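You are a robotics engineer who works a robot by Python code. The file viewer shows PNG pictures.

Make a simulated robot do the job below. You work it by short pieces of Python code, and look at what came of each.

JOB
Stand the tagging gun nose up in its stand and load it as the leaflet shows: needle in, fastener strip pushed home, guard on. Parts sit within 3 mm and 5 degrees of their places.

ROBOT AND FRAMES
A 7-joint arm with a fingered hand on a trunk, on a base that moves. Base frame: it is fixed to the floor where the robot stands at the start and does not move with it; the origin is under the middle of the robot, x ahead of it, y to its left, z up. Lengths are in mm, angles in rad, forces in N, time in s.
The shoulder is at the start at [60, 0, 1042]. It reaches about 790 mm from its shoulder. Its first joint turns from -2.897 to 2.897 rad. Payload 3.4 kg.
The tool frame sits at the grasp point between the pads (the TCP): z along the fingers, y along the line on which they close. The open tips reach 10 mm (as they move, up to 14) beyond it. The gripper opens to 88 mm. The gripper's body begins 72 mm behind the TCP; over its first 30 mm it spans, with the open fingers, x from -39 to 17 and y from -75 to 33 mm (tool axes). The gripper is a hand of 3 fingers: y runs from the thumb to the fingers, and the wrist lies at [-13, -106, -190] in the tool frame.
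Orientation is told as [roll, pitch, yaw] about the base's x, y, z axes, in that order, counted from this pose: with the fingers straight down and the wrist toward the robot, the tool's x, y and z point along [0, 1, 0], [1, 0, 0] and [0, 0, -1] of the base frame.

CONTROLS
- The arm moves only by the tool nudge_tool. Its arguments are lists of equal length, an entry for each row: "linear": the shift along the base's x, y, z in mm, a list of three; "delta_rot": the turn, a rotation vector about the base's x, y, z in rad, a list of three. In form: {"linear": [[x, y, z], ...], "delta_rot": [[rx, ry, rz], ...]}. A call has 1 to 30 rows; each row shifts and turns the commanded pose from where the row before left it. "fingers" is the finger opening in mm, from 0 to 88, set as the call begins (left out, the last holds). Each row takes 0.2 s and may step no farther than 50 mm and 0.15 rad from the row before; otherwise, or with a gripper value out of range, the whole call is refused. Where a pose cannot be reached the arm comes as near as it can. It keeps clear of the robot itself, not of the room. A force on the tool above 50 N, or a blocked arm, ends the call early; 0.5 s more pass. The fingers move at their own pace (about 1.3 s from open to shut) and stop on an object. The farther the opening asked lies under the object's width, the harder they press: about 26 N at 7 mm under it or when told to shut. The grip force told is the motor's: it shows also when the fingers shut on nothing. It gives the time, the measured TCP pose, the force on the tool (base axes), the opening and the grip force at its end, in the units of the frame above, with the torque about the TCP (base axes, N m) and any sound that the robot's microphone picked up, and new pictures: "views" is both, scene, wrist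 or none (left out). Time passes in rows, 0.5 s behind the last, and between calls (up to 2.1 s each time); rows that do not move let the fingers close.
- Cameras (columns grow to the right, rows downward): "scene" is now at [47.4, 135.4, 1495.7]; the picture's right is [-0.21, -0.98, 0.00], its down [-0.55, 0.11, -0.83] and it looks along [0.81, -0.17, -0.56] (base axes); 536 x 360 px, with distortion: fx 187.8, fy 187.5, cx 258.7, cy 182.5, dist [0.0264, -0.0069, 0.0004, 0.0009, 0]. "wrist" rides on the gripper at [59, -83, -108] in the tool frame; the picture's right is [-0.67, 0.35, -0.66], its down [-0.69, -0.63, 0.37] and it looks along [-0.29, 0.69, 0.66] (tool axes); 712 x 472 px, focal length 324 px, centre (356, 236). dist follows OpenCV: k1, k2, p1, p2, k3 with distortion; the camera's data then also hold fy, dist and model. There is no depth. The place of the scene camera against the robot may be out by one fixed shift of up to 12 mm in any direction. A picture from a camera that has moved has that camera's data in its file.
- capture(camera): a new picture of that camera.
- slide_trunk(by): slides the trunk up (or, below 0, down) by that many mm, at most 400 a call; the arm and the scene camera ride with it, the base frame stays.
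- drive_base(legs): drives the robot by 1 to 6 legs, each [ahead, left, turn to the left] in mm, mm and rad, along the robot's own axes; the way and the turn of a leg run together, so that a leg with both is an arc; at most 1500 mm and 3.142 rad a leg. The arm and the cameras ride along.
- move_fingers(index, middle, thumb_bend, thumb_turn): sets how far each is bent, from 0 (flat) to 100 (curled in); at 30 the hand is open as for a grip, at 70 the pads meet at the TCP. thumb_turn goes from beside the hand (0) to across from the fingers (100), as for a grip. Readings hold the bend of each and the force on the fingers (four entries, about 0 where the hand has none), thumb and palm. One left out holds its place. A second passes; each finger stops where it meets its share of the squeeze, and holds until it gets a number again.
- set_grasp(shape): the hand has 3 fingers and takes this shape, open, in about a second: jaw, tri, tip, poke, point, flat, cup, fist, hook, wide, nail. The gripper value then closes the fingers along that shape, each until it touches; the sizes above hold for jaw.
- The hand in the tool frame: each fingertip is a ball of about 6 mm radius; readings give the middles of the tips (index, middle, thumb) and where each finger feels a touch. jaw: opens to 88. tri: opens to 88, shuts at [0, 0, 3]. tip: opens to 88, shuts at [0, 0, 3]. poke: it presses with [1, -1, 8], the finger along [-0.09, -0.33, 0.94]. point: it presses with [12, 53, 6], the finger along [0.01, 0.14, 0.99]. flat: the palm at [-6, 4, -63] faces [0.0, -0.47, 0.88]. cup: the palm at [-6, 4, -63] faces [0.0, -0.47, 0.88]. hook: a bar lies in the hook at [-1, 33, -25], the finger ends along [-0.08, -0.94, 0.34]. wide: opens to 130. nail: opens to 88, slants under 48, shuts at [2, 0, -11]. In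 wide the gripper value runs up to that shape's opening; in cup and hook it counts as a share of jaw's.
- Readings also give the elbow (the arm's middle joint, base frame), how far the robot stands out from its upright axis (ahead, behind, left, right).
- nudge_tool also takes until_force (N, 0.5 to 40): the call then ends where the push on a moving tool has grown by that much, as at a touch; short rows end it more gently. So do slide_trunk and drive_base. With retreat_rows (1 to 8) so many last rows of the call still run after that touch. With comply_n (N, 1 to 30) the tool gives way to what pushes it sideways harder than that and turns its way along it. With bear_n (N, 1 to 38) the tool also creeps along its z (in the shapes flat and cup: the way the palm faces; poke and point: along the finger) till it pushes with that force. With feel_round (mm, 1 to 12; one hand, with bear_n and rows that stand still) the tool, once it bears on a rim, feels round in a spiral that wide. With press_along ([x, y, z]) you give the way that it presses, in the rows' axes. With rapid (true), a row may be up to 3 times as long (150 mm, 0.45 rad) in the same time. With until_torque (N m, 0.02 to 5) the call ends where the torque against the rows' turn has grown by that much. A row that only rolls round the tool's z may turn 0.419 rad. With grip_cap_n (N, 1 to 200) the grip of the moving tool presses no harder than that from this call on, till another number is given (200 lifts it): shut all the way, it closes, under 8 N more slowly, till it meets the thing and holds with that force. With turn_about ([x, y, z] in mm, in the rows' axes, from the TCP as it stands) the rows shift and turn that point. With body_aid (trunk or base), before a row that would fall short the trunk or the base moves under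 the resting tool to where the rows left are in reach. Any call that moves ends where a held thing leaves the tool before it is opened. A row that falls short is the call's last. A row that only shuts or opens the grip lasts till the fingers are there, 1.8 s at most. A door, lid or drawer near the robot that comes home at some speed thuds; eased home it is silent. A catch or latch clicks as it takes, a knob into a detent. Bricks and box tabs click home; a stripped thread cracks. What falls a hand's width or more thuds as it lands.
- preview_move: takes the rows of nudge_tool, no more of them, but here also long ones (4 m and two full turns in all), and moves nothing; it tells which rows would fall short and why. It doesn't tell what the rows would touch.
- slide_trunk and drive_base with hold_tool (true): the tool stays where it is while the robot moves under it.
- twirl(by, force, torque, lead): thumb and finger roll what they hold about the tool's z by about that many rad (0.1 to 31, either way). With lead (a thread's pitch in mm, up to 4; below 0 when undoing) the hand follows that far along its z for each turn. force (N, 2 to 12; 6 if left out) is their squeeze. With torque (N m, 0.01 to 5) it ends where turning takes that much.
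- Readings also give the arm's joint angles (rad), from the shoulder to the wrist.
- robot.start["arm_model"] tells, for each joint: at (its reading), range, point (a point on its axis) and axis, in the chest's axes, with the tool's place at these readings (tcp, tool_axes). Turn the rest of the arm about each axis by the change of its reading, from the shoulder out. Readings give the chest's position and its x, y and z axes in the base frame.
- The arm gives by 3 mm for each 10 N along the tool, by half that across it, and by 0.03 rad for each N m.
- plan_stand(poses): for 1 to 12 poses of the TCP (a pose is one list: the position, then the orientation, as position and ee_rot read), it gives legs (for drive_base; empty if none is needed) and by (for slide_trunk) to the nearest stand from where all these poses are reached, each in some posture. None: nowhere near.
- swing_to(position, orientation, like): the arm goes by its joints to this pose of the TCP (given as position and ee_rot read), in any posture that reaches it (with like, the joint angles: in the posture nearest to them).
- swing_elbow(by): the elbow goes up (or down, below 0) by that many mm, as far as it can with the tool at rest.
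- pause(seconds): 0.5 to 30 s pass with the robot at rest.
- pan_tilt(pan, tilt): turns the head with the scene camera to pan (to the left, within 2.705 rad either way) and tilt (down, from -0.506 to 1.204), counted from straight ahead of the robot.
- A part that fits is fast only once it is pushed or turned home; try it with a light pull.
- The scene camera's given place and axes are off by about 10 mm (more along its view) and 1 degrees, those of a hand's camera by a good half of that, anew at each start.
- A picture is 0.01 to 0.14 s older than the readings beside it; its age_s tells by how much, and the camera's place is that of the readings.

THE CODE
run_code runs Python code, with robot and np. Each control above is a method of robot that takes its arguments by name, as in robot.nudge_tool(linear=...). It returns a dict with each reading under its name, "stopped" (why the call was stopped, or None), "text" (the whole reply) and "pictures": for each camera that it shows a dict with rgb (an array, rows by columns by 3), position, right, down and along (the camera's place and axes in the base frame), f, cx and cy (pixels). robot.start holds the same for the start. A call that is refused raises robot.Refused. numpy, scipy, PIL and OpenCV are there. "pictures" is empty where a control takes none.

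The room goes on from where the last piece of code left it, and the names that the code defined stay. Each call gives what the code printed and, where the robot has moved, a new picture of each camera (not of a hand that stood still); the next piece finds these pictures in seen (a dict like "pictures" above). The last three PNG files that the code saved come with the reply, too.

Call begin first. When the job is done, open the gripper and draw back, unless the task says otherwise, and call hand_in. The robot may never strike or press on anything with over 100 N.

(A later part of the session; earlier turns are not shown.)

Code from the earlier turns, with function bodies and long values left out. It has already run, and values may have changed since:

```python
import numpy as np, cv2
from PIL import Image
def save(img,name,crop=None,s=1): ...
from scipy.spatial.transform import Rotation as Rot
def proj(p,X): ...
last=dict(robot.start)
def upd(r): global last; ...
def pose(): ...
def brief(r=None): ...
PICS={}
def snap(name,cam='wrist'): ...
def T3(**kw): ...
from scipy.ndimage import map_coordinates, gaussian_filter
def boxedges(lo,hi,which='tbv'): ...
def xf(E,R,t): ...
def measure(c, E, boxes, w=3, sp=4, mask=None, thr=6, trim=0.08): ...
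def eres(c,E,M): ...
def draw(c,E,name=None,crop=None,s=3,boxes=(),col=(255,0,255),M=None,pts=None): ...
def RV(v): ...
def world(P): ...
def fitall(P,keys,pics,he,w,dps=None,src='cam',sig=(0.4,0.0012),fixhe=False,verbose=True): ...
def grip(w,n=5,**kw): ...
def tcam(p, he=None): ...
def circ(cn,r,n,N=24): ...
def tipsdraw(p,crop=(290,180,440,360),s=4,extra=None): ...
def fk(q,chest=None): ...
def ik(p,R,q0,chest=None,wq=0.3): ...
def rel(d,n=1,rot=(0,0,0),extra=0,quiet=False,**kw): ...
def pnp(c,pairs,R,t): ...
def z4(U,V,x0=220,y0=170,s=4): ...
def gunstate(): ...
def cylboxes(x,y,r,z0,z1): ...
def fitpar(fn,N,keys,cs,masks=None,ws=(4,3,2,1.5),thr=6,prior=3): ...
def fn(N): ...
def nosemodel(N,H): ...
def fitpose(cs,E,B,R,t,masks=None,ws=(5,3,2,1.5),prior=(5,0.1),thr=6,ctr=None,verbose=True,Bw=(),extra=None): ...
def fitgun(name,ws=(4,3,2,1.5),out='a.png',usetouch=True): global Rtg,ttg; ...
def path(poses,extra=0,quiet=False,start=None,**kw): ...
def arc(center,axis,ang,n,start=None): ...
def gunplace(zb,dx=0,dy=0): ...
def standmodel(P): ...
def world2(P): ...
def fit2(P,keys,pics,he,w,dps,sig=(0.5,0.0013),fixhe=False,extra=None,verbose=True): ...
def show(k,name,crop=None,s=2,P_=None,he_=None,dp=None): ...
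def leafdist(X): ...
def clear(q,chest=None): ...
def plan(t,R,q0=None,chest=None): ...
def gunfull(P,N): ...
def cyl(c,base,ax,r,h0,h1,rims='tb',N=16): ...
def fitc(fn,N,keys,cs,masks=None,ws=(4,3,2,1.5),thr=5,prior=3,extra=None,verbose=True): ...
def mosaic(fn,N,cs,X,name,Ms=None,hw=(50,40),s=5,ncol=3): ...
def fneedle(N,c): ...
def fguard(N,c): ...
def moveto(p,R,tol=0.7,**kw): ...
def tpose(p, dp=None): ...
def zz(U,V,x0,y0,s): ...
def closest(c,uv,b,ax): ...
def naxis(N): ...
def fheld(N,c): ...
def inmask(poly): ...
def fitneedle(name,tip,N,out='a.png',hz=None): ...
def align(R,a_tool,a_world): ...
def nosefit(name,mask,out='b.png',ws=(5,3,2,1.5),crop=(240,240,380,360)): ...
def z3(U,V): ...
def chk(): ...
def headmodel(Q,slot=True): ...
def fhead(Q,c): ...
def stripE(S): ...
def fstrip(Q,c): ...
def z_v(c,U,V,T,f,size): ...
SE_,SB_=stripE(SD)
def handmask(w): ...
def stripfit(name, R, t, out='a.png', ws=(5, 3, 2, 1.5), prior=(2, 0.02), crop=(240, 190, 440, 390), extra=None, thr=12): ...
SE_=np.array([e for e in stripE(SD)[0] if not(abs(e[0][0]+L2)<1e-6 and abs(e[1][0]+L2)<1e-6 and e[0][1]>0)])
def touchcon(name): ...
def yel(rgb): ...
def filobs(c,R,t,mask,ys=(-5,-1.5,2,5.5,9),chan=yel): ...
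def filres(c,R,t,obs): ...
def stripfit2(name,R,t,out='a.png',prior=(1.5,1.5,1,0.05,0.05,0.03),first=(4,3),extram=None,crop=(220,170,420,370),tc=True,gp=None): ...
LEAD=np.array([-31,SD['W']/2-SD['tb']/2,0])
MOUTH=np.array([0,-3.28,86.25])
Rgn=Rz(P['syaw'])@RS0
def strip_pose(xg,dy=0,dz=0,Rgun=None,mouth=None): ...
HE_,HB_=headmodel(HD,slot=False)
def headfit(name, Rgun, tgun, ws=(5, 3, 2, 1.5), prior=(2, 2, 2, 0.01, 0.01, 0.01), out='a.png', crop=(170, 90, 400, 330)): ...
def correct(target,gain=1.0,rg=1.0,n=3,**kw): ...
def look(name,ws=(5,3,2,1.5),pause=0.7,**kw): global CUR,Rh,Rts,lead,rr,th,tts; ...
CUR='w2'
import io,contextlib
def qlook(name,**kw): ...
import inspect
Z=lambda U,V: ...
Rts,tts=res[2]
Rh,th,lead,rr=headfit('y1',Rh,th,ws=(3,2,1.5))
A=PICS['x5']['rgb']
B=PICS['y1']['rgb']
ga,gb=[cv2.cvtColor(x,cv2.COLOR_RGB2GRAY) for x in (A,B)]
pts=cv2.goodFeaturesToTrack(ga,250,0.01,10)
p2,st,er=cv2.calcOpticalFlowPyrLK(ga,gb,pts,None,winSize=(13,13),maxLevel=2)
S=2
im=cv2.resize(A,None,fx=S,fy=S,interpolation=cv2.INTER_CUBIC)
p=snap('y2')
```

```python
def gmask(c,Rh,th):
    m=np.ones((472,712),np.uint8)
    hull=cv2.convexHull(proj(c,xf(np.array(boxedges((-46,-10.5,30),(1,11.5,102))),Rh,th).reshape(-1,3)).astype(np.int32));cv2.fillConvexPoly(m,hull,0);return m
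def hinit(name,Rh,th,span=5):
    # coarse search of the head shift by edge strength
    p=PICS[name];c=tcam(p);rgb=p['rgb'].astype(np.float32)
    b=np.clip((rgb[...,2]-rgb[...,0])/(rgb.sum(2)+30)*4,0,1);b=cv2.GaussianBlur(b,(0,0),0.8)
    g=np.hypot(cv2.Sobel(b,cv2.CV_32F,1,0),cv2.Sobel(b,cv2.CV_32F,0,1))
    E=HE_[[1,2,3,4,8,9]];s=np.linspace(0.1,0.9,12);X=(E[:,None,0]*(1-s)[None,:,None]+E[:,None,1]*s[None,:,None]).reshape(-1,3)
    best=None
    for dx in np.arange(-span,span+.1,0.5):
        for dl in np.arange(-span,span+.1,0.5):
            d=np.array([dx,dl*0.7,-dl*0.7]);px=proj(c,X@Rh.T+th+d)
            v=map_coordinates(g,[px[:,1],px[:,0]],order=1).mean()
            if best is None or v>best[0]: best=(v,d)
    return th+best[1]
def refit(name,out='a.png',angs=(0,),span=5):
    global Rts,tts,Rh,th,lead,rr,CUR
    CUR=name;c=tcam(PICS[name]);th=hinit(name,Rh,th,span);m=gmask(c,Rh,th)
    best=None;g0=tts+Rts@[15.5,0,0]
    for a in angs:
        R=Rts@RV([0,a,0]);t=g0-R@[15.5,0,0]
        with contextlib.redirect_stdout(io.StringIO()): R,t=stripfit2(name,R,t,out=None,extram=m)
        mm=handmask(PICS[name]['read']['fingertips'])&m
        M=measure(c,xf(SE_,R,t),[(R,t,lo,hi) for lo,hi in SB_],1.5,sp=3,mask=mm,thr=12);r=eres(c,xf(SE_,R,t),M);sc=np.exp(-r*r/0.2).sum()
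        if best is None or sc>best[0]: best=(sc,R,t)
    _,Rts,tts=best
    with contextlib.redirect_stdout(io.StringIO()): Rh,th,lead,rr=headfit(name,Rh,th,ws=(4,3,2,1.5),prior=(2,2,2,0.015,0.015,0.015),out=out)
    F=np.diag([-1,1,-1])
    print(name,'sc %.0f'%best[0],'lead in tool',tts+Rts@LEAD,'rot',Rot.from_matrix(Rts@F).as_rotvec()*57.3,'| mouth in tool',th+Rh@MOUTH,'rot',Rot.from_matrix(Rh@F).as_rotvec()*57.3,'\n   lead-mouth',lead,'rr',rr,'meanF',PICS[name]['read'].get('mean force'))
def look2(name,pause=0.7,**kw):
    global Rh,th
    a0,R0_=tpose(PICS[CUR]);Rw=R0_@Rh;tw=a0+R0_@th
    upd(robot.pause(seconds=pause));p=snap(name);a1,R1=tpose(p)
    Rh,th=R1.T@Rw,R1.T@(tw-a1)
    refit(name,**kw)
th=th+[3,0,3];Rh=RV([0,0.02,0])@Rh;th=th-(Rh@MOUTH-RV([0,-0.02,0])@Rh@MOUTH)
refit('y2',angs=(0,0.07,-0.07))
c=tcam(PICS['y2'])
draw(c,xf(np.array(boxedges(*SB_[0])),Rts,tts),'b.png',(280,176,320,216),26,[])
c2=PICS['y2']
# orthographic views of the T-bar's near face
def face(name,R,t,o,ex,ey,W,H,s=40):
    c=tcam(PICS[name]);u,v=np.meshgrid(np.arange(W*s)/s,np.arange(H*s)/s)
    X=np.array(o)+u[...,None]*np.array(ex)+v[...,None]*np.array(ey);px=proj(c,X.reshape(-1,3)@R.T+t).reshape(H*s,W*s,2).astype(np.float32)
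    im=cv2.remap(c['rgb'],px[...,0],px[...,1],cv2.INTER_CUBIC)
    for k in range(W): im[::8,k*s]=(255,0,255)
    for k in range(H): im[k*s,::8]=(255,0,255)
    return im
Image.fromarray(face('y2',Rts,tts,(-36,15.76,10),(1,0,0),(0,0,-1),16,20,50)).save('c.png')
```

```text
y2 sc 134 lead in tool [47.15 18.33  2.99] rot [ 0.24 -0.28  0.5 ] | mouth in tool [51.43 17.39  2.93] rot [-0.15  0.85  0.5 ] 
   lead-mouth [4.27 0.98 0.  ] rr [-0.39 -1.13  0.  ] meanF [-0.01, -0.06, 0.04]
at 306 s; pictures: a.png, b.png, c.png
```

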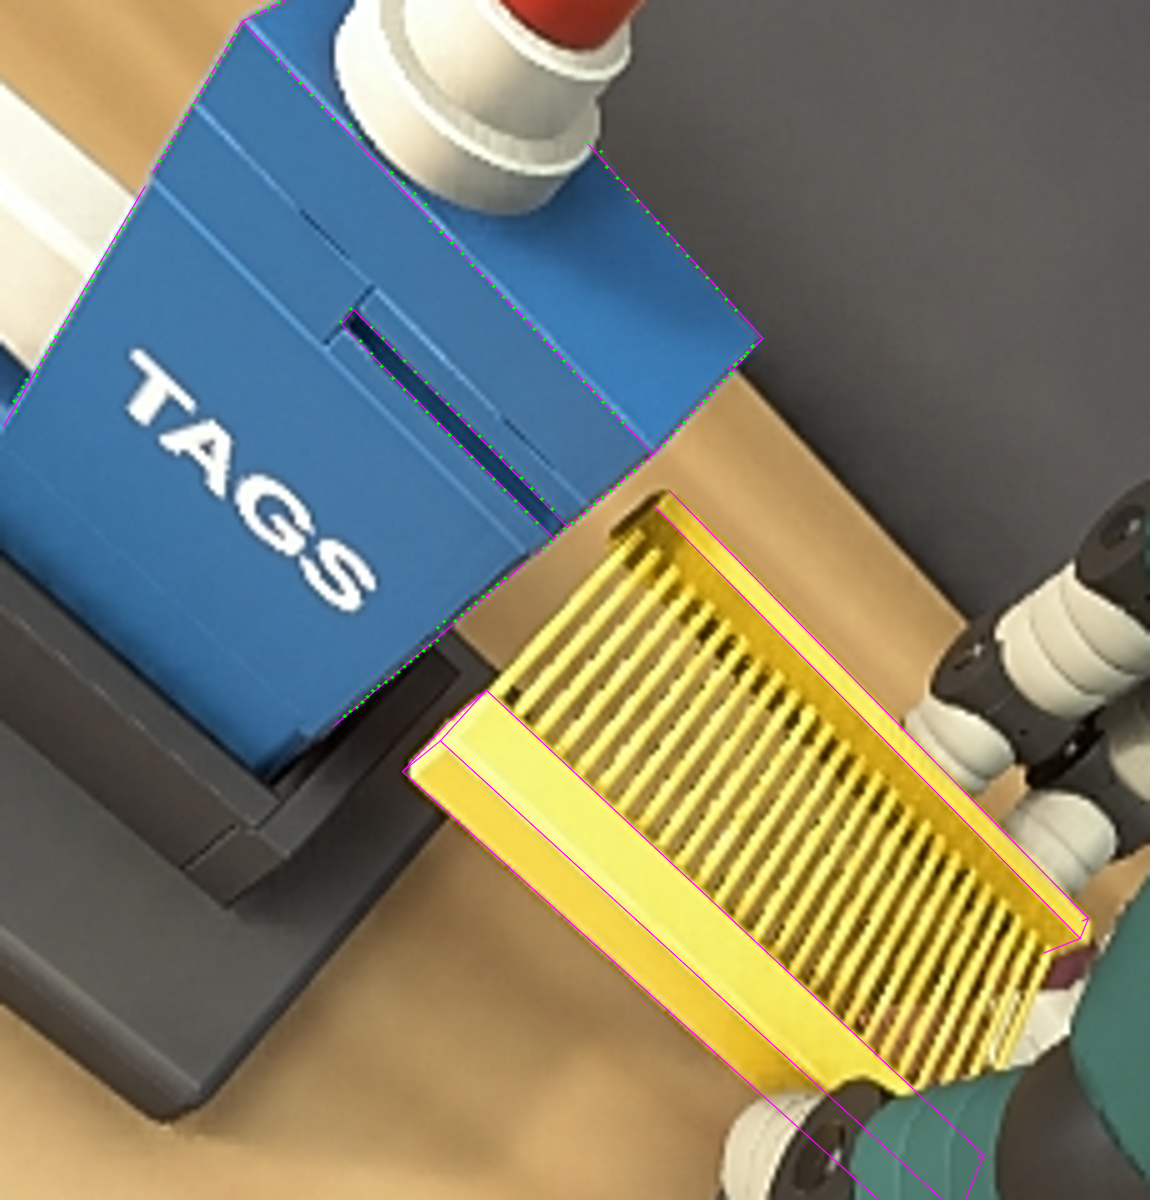

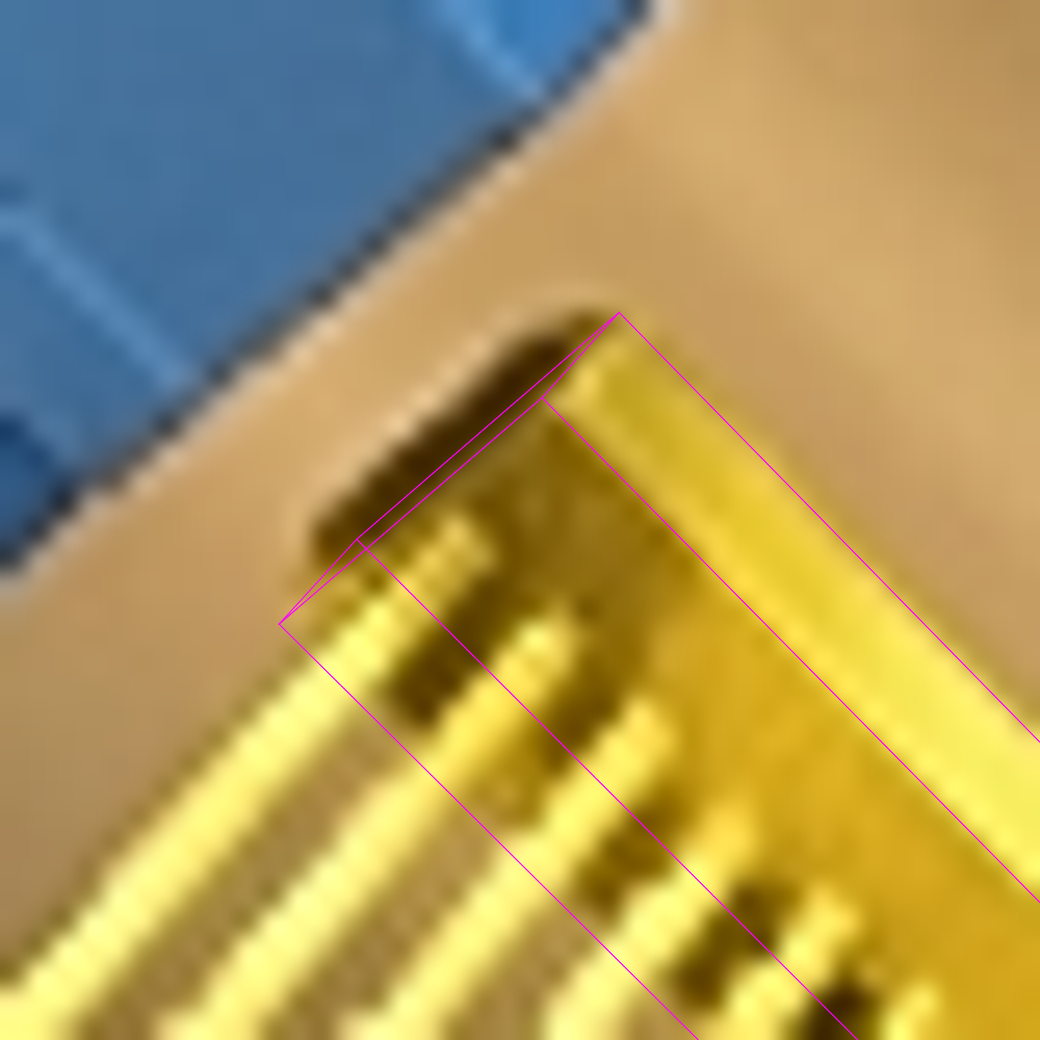

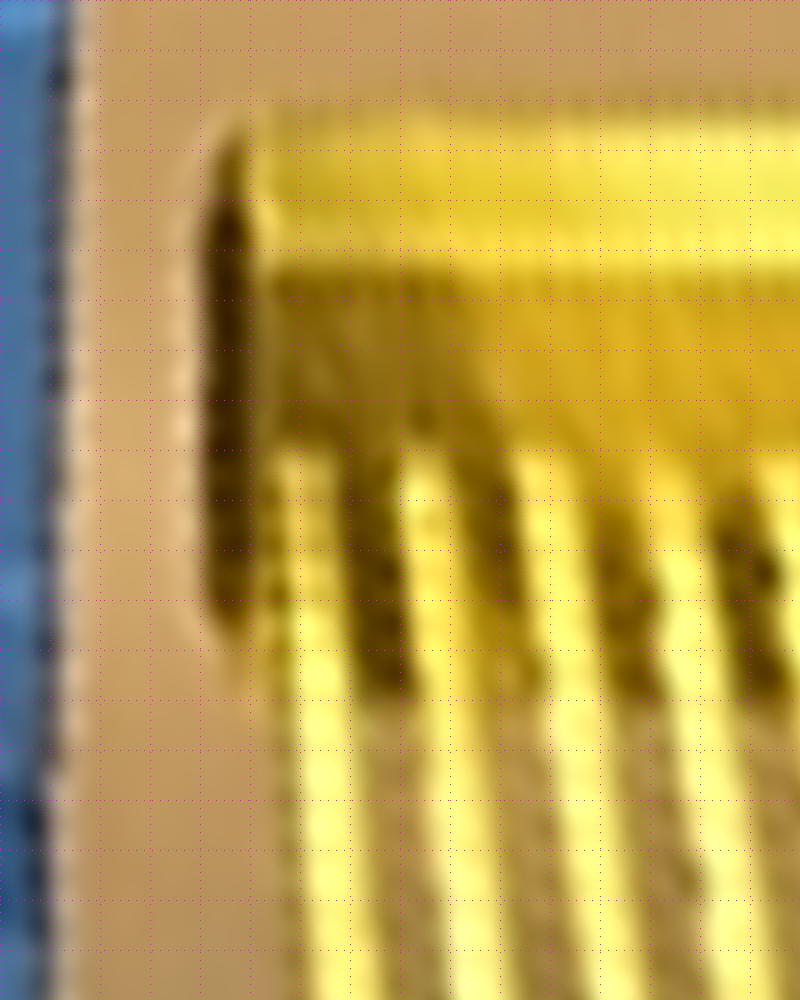

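```python
correct([2.6,-0.2,0.0],rg=0.7,n=4,extra=1)
look2('y3')
```

```text
move [-1.    1.74 -0.76] [ 0.01 -0.01  0.  ]
t 307.7 pos [686.7, -360.9, 903.1] rot [-0.001, -0.018, -0.11] F [0.0, -0.1, -0.3] M [0.01, 0.02, -0.03] w 31.2 g 9.8 stop None
y3 sc 132 lead in tool [47.12 18.32  2.99] rot [ 0.28 -0.37  0.57] | mouth in tool [50.35 17.75  2.65] rot [ 0.21 -0.13  0.12] 
   lead-mouth [ 3.22  0.57 -0.35] rr [-0.07 -0.23 -0.45] meanF [0.04, 0.3, 0.07]
at 308 s; pictures: scene, wrist, a.png
```

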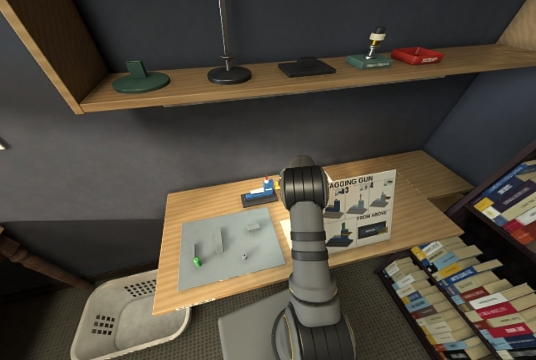

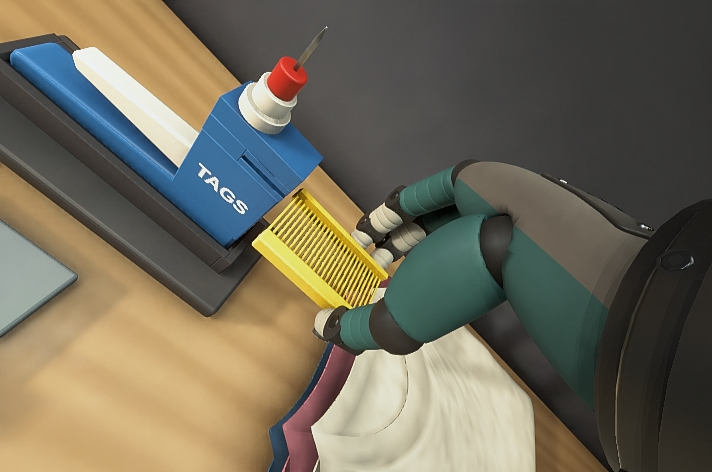

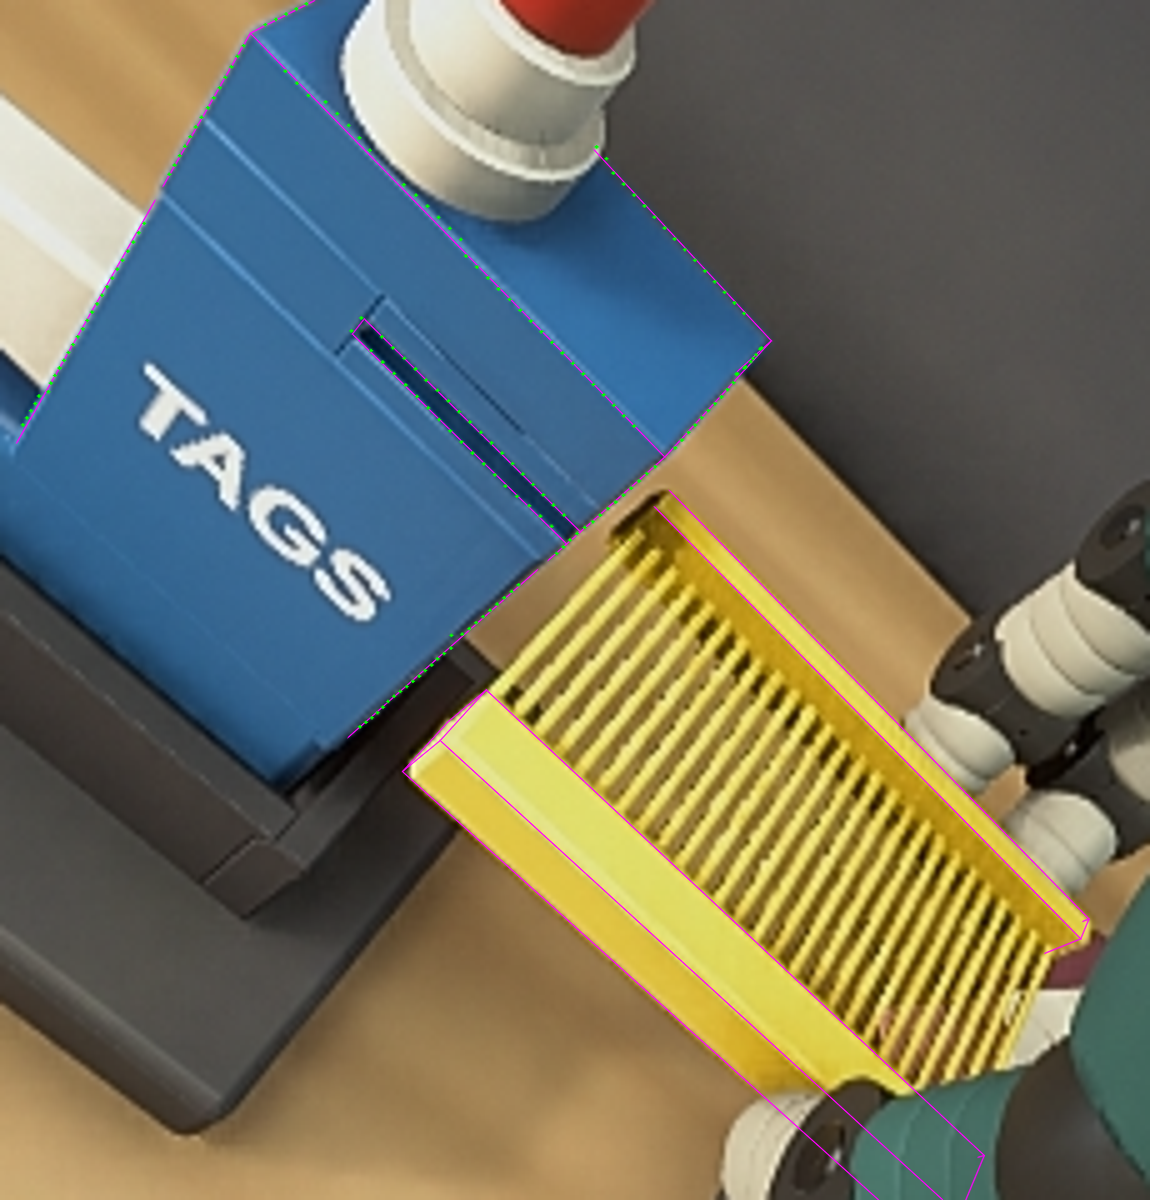

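```python
correct([2.2,-0.1,0.1],rg=0.0,n=3,extra=1)
look2('y4',out=None)
if abs(lead[1]+0.1)>0.25 or abs(lead[2]-0.1)>0.25:
    correct([2.0,-0.1,0.1],rg=0.0,n=3,extra=1)
    look2('y5',out=None)
```

```text
move [-0.56  1.09  0.44] [ 0. -0.  0.]
t 309.5 pos [685.8, -359.3, 903.1] rot [0.001, -0.018, -0.11] F [0.7, 0.2, 1.1] M [-0.05, -0.02, 0.0] w 31.2 g 9.9 stop None
y4 sc 131 lead in tool [47.14 18.28  2.95] rot [ 0.32 -0.31  0.56] | mouth in tool [49.15 19.09  3.16] rot [ 0.35 -0.12  0.47] 
   lead-mouth [ 2.02 -0.79  0.2 ] rr [ 0.04 -0.2  -0.09] meanF [-0.22, 0.29, 0.18]
move [ 0.69 -0.06 -0.09] [0. 0. 0.]
t 311.0 pos [686.5, -360.7, 902.1] rot [0.001, -0.018, -0.11] F [-0.3, -0.2, -0.2] M [0.03, -0.02, -0.02] w 32.0 g 9.4 stop None
y5 sc 129 lead in tool [47.46 15.92  1.72] rot [-0.2   0.71 -1.57] | mouth in tool [49.09 19.09  0.82] rot [ 1.02 -0.12 -0.11] 
   lead-mouth [ 1.63 -3.15 -0.96] rr [1.22 0.82 1.47] meanF [-0.17, 0.25, 0.09]
at 312 s; pictures: scene, wrist
```

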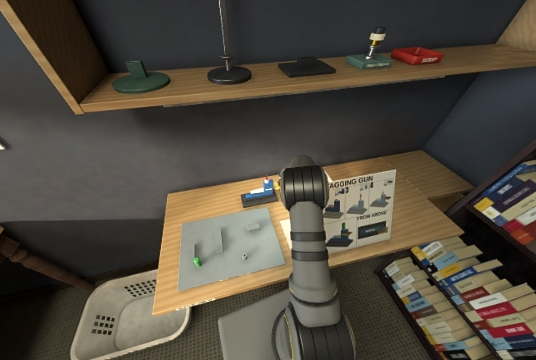

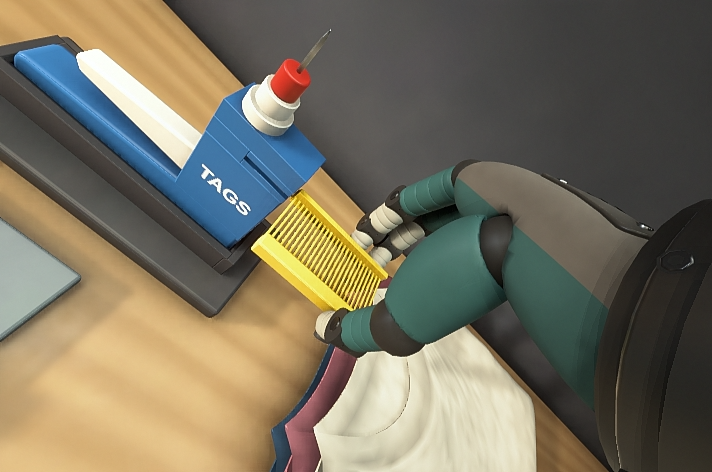

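```python
for n in ['y2','y3','y4','y5']:
    rd=PICS[n]['read'];print(n,rd['position'],fk(np.array(rd['joint angles']),rd['chest position'])[0],rd['joint angles'],rd['chest position'],rd['fingertips'],rd['bend'],rd['finger forces'])
refit('y5',angs=(0,0.04,-0.04))
save(PICS['y4']['rgb'],'b.png',(170,90,400,330),5)
```

```text
y2 [687.7, -362.7, 903.1] [ 690.6  -360.62  904.19] [0.213, 0.806, -0.326, 1.496, -2.011, -0.426, 1.909] [101.2, -157.1, 1106.3] [[8.7, 22.4, 3.6], [-8.3, 21.3, 3.0], [-0.3, -23.6, 1.6]] [55.0, 56.0, 56.0, 100.0] [4.8, 4.3, 0.0, 0.0, 9.0, 0.1]
y3 [686.6, -360.7, 902.8] [ 689.65 -359.06  902.1 ] [0.225, 0.805, -0.312, 1.504, -1.991, -0.424, 1.897] [101.2, -157.1, 1106.3] [[8.7, 22.4, 3.6], [-8.3, 21.3, 3.0], [-0.3, -23.6, 1.6]] [55.0, 56.0, 56.0, 100.0] [4.8, 4.3, 0.1, 0.1, 9.0, 0.0]
y4 [685.6, -359.4, 903.3] [ 688.39 -357.66  903.45] [0.223, 0.796, -0.311, 1.515, -1.988, -0.421, 1.892] [101.1, -157.1, 1106.3] [[8.7, 22.4, 3.6], [-8.3, 21.3, 3.0], [-0.3, -23.6, 1.6]] [55.0, 56.0, 56.0, 100.0] [4.8, 4.3, 0.1, 0.0, 9.1, 0.0]
y5 [686.5, -360.5, 901.8] [ 689.02 -358.26  902.47] [0.223, 0.801, -0.312, 1.51, -1.988, -0.421, 1.895] [101.1, -157.1, 1106.3] [[6.8, 22.9, 3.1], [-6.9, 21.3, 2.8], [-0.6, -23.4, 1.7]] [56.0, 56.0, 57.0, 100.0] [5.0, 4.1, 0.0, 0.1, 9.1, 0.0]
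y5 sc 129 lead in tool [47.46 15.92  1.72] rot [-0.2   0.71 -1.57] | mouth in tool [49.02 18.12  2.49] rot [ 0.58 -0.1   0.66] 
   lead-mouth [ 1.59 -2.19  0.74] rr [0.78 0.8  2.24] meanF [-0.17, 0.25, 0.09]
at 312 s; pictures: a.png, b.png
```

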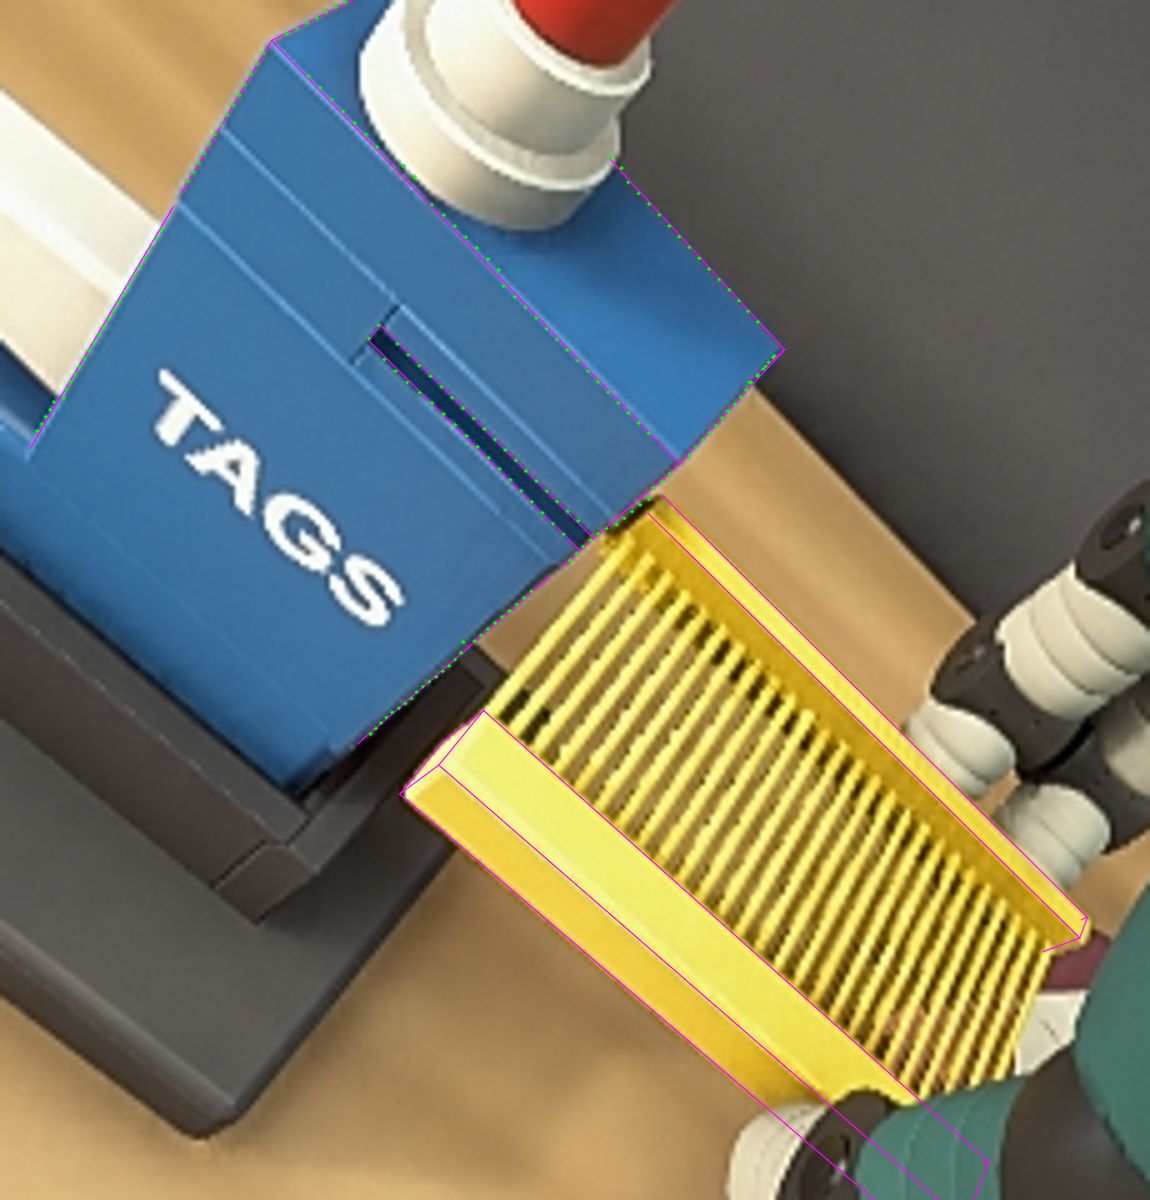

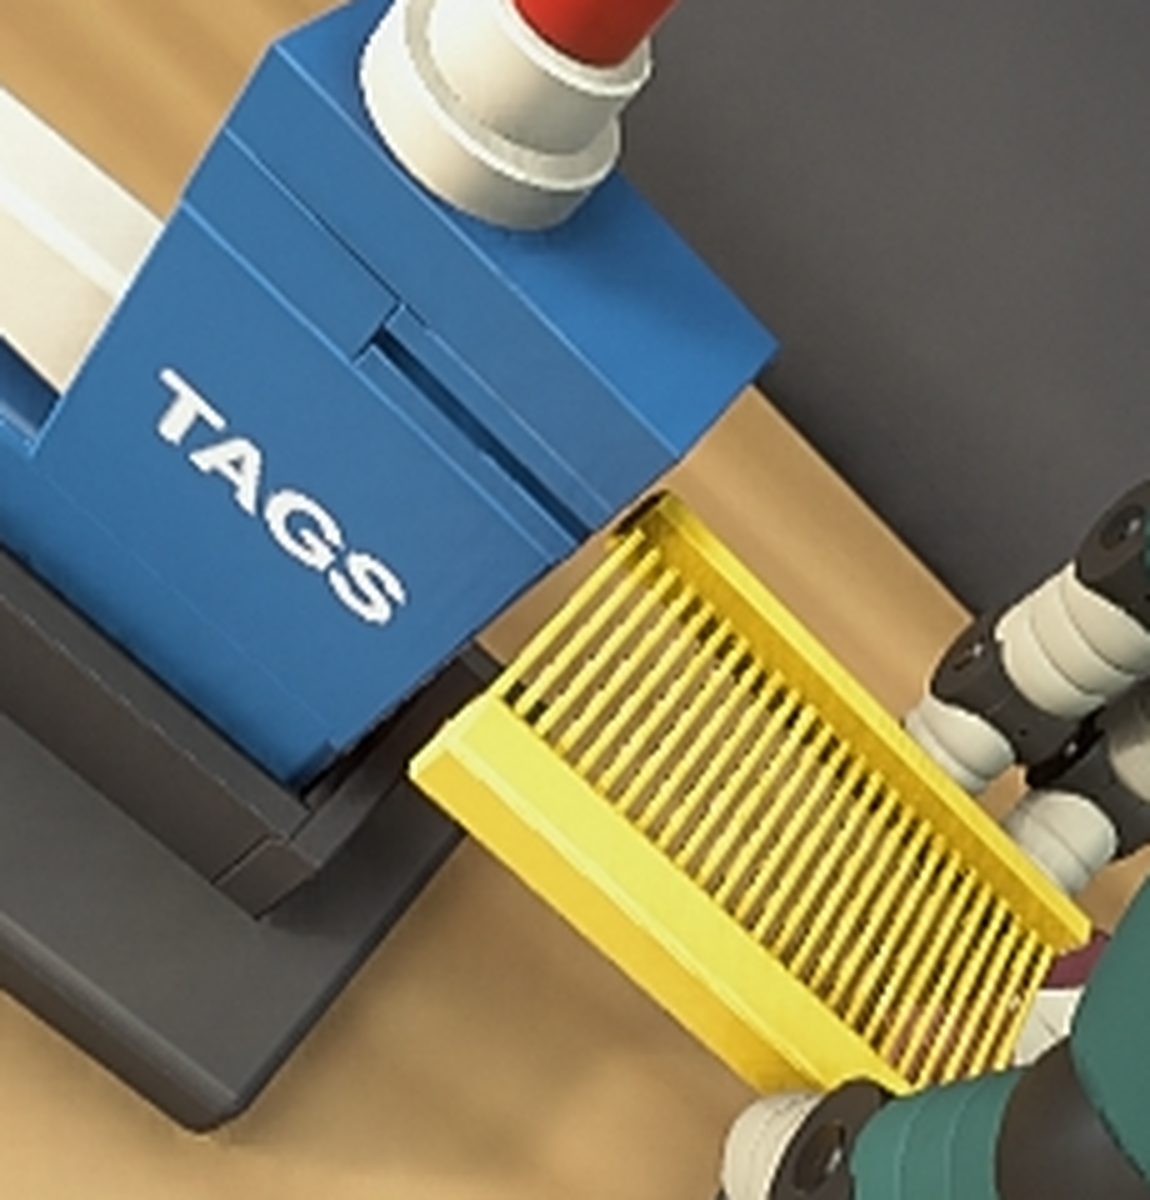

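```python
def hscore(name,R,t,Bw):
    p=PICS[name];c=tcam(p);m=handmask(p['read']['fingertips'])
    M=measure(c,xf(HE_,R,t),[(R,t,lo,hi) for lo,hi in HB_]+Bw,1.5,sp=3,mask=m,thr=6);r=eres(c,xf(HE_,R,t),M);return np.exp(-r*r/0.2).sum()
def headfit2(name,R0_,t0_,pr=0.012,out=None):
    Bw=[(Rts,tts,np.array(lo)-1.5,np.array(hi)+1.5) for lo,hi in SB_];best=None
    for k in (0,-1.2,1.2):
        R,t=R0_,t0_+k*np.array([0,0.68,0.73])
        with contextlib.redirect_stdout(io.StringIO()):
            t=hinit(name,R,t,1.5)
            R,t,l,r_=headfit(name,R,t,ws=(3,2,1.5,1.5),prior=(3,3,3,pr,pr,pr),out=None)
        sc=hscore(name,R,t,Bw)
        if best is None or sc>best[0]: best=(sc,R,t,l,r_)
    return best
import time
t0=time.time()
FIT={}
Rh0,th0=Rh.copy(),th.copy();a0,R0_=tpose(PICS['y5']);Rw=R0_@Rh;tw=a0+R0_@th
for n in ['x3','x4','x5','y2','y3','y4','y5']:
    a1,R1=tpose(PICS[n]);R_=R1.T@Rw;t_=hinit(n,R_,R1.T@(tw-a1))
    b=headfit2(n,R_,t_);FIT[n]=b
    print(n,'%.0f'%b[0],'mouth in tool',b[2]+b[1]@MOUTH,'gun rot world',Rot.from_matrix(R1@b[1]@Rgn.T).as_rotvec()*57.3,'by ee_rot',Rot.from_matrix(PICS[n]['tR']@b[1]@Rgn.T).as_rotvec()*57.3,'mouth',a1+R1@(b[2]+b[1]@MOUTH))
print(time.time()-t0)
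```

```text
x3 137 mouth in tool [48.3  17.89  2.62] gun rot world [-0.09 -0.25 -1.08] by ee_rot [-0.08 -0.19 -1.04] mouth [ 711.09 -311.98  900.27]
x4 137 mouth in tool [49.72 16.73  2.05] gun rot world [-0.04 -0.37 -1.07] by ee_rot [-0.12 -0.45 -0.99] mouth [ 709.   -313.63  900.52]
x5 141 mouth in tool [49.34 17.56  2.37] gun rot world [-0.11 -0.56 -0.7 ] by ee_rot [-0.16 -0.6  -0.68] mouth [ 710.47 -314.19  900.99]
y2 149 mouth in tool [51.42 17.27  2.9 ] gun rot world [-0.12 -0.73 -0.55] by ee_rot [-0.17 -0.76 -0.59] mouth [ 710.43 -311.89  900.64]
y3 142 mouth in tool [50.34 17.64  2.61] gun rot world [-0.09 -0.59 -0.84] by ee_rot [-0.17 -0.66 -0.79] mouth [ 709.34 -312.6   900.74]
y4 133 mouth in tool [49.15 19.03  3.15] gun rot world [-0.12 -0.49 -1.09] by ee_rot [-0.14 -0.5  -1.08] mouth [ 709.52 -312.68  901.34]
y5 134 mouth in tool [49.02 18.09  2.47] gun rot world [-0.01 -0.48 -1.15] by ee_rot [-0.1  -0.53 -1.17] mouth [ 709.98 -313.03  900.2 ]
4.659366130828857
at 312 s; pictures: none, as the robot has not moved
```

```python
RGW=RV(np.array([-0.11,-0.52,-0.9])/57.3)@Rgn
F_=np.diag([-1,1,-1]);NL=[0]
def sfit(name,angs=(0,)):
    global Rts,tts
    c=tcam(PICS[name]);m=gmask(c,Rh,th);mm=handmask(PICS[name]['read']['fingertips'])&m
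    best=None;g0=tts+Rts@[15.5,0,0]
    for a in angs:
        R=Rts@RV([0,a,0] if np.isscalar(a) else a);t=g0-R@[15.5,0,0]
        try:
            with contextlib.redirect_stdout(io.StringIO()): R,t=stripfit2(name,R,t,out=None,extram=m)
        except Exception as e: continue
        M=measure(c,xf(SE_,R,t),[(R,t,lo,hi) for lo,hi in SB_],1.5,sp=3,mask=mm,thr=12);r=eres(c,xf(SE_,R,t),M);sc=np.exp(-r*r/0.2).sum()
        if best is None or sc>best[0]: best=(sc,R,t)
    _,Rts,tts=best;return best[0]
def look3(contact=False,pause=0.6,out=None,name=None):
    global Rh,th,lead,rr,CUR
    a0,R0_=tpose(PICS[CUR]);mw=a0+R0_@(th+Rh@MOUTH)
    if name is None:
        NL[0]+=1;name='z%d'%NL[0];upd(robot.pause(seconds=pause));snap(name)
    p=PICS[name];CUR=name;a1,R1=tpose(p);R1=p['tR']
    Rh=R1.T@RGW;th=R1.T@(mw-a1)-Rh@MOUTH;th=hinit(name,Rh,th,6)
    s1=sfit(name,(0,0.05,-0.05,(0,0,0.04),(0,0,-0.04)))
    s2,Rh,th,lead,rr=headfit2(name,Rh,th,pr=0.02 if contact else 0.003)
    if out:
        c=tcam(p);draw(c,np.concatenate([xf(HE_,Rh,th),xf(SE_,Rts,tts)]),out,(170,90,400,330),5,[(Rh,th,lo,hi) for lo,hi in HB_]+[(Rts,tts,lo,hi) for lo,hi in SB_])
    print(name,'sc %.0f %.0f'%(s1,s2),'lead_t',tts+Rts@LEAD,'rot',Rot.from_matrix(Rts@F_).as_rotvec()*57.3,'| gun rot',Rot.from_matrix(RGW.T@R1@Rh).as_rotvec()*57.3,'| L-M',lead,'rr',rr,'F',p['read'].get('mean force'))
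def corr(target,gain=1.0,rg=0.0,n=2,lim=4,**kw):
    Rw=PICS[CUR]['tR']@Rh;R1=PICS[CUR]['tR']
    rv=-Rw@(rr/57.3)*rg;pl=R1@(tts+Rts@LEAD)
    e=np.array(target)-lead;assert np.abs(e).max()<lim,e
    d=Rw@e*gain-(RV(rv)@pl-pl)
    return rel(d,n=n,rot=rv,quiet=True,**kw)
look3()
corr([2.5,0,0],rg=0.8,n=4);look3()
for i in range(4):
    if abs(lead[1])<0.25 and abs(lead[2])<0.3 and lead[0]<2.3: break
    corr([1.8,0,0],gain=0.7);look3(out='a.png')
```

```text
z1 sc 130 138 lead_t [47.46 16.98  1.68] rot [-0.46  1.21 -0.88] | gun rot [ 0.05 -0.01  0.04] | L-M [ 1.58 -1.24  0.94] rr [0.92 1.33 1.33] F [-0.18, -0.32, -0.16]
z2 sc 125 142 lead_t [47.56 18.5   1.76] rot [0.05 1.11 0.62] | gun rot [0.06 0.01 0.03] | L-M [ 3.29  1.77 -0.02] rr [ 0.06  0.18 -0.91] F [0.1, -0.2, 0.16]
z3 sc 124 137 lead_t [47.56 18.47  1.75] rot [0.09 1.06 0.65] | gun rot [ 0.03 -0.01  0.09] | L-M [ 1.92  0.92 -0.31] rr [ 0.05  0.15 -0.99] F [-0.08, 0.14, -0.23]
z4 sc 129 136 lead_t [47.02 17.1   2.13] rot [ 0.27  0.48 -0.94] | gun rot [ 0.02 -0.01  0.05] | L-M [ 2.06 -1.45  0.02] rr [-0.13 -0.43  0.63] F [-0.07, -0.44, -0.35]
z5 sc 131 136 lead_t [47.1  17.92  2.39] rot [-0.5   0.31  0.04] | gun rot [0.04 0.02 0.03] | L-M [ 2.02  0.36 -0.62] rr [ 0.62 -0.63 -0.32] F [-0.03, 0.05, -0.22]
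z6 sc 134 140 lead_t [47.1  17.85  2.36] rot [-0.41  0.17  0.07] | gun rot [0.04 0.   0.07] | L-M [1.86 0.28 0.11] rr [ 0.52 -0.76 -0.39] F [0.13, -0.01, 0.13]
at 319 s; pictures: scene, wrist, a.png
```

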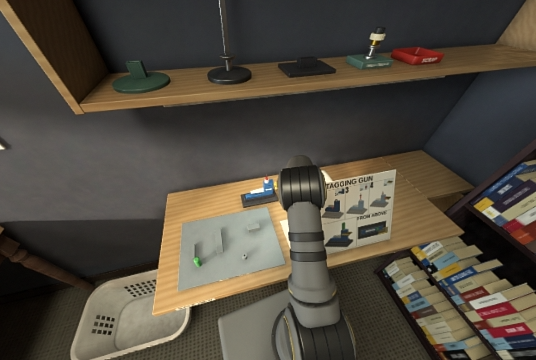

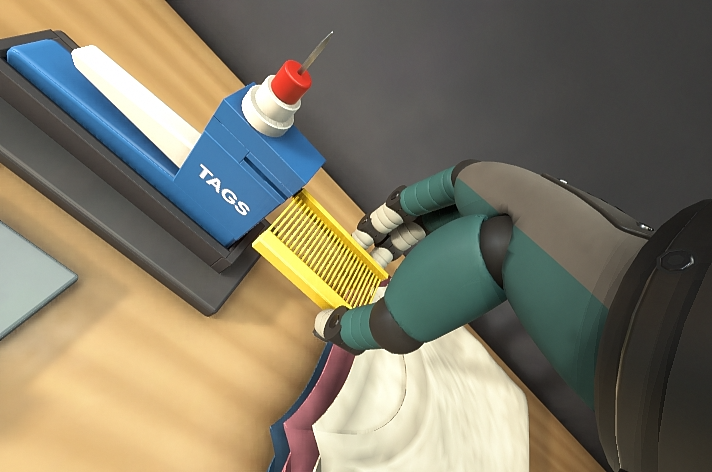

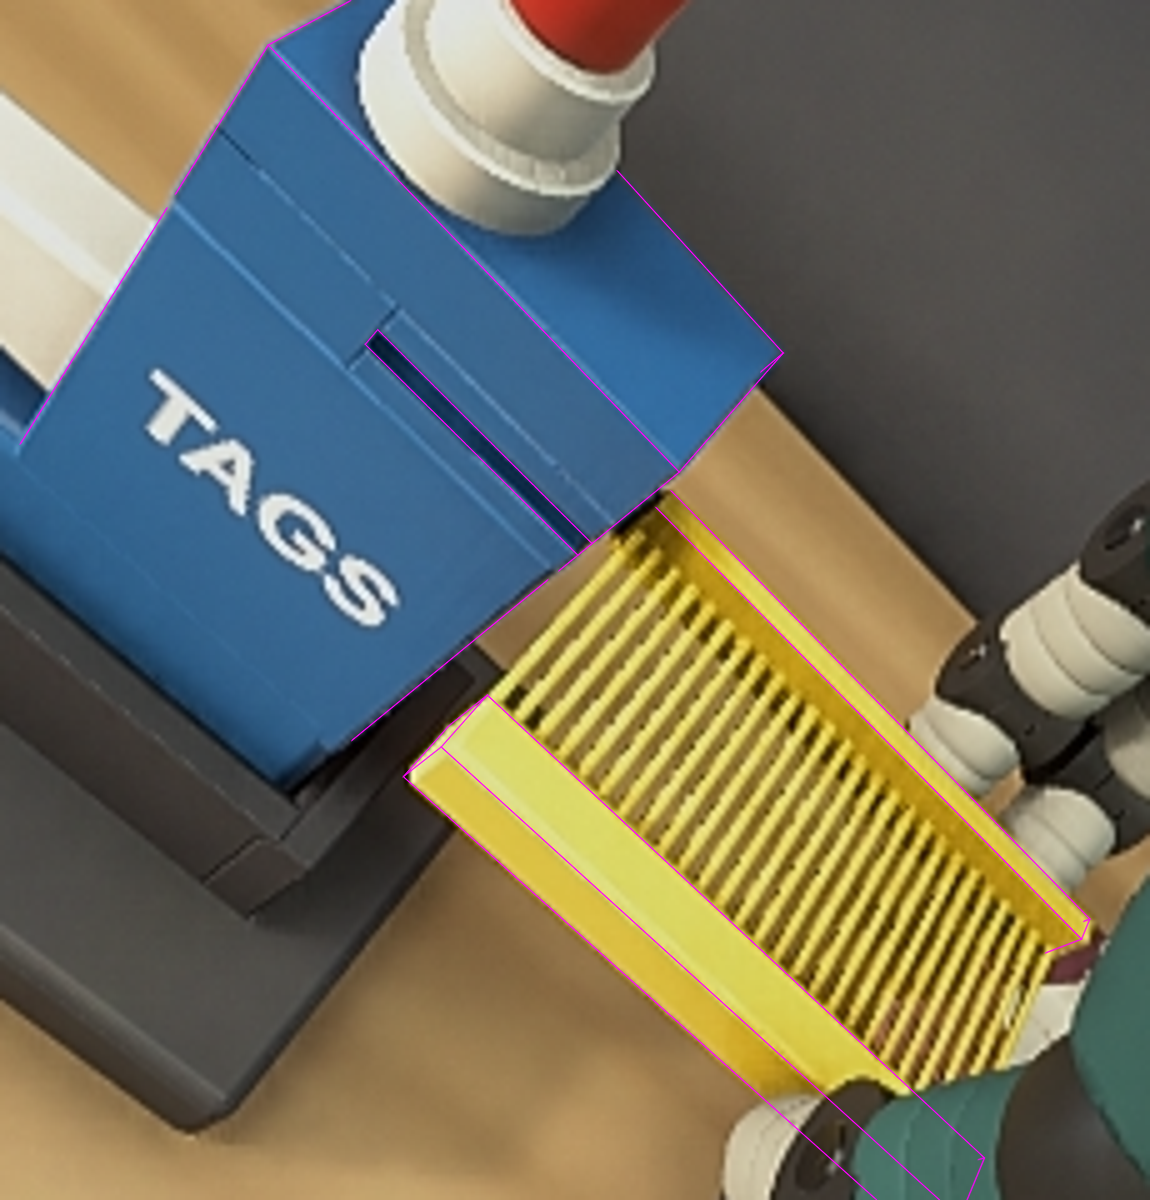

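```python
corr([1.5,-0.2,0.1],gain=0.8);look3()
if abs(lead[1]+0.2)<0.4 and abs(lead[2]-0.1)<0.45:
    rel(RGW@[-3.2,0,0],n=4,quiet=True);look3(contact=True,out='a.png')
```

```text
z7 sc 134 143 lead_t [47.11 17.81  2.34] rot [-0.38  0.17  0.07] | gun rot [0.03 0.02 0.03] | L-M [ 1.67  0.21 -0.2 ] rr [ 0.5  -0.77 -0.35] F [0.08, -0.13, -0.2]
at 320 s; pictures: scene, wrist
```

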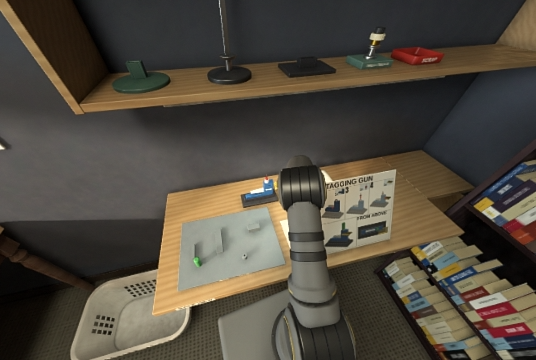

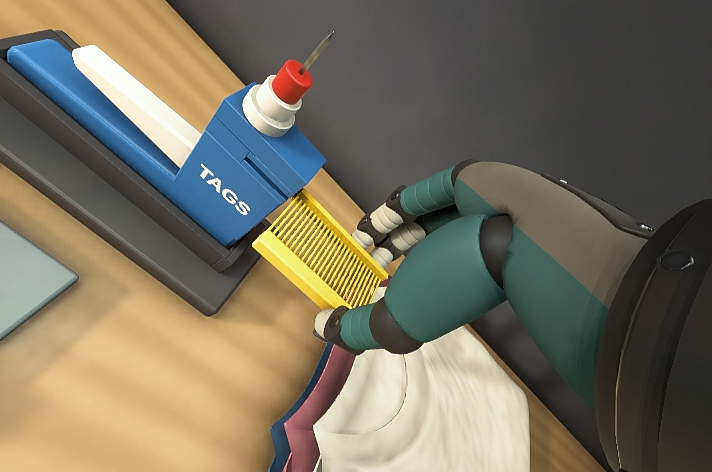

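```python
rel(RGW@[-0.8,-0.25,0.1],n=1,quiet=True)
rel(RGW@[-2.4,0,0],n=3,quiet=True);look3(contact=True,out='a.png')
```

```text
z8 sc 128 151 lead_t [46.52 18.23  0.82] rot [-0.41  1.96  0.6 ] | gun rot [ 0.2  -0.98  0.69] | L-M [ 1.37 -0.38 -0.47] rr [ 0.37  2.   -1.66] F [-0.18, -1.45, 0.02]
at 322 s; pictures: scene, wrist, a.png
```

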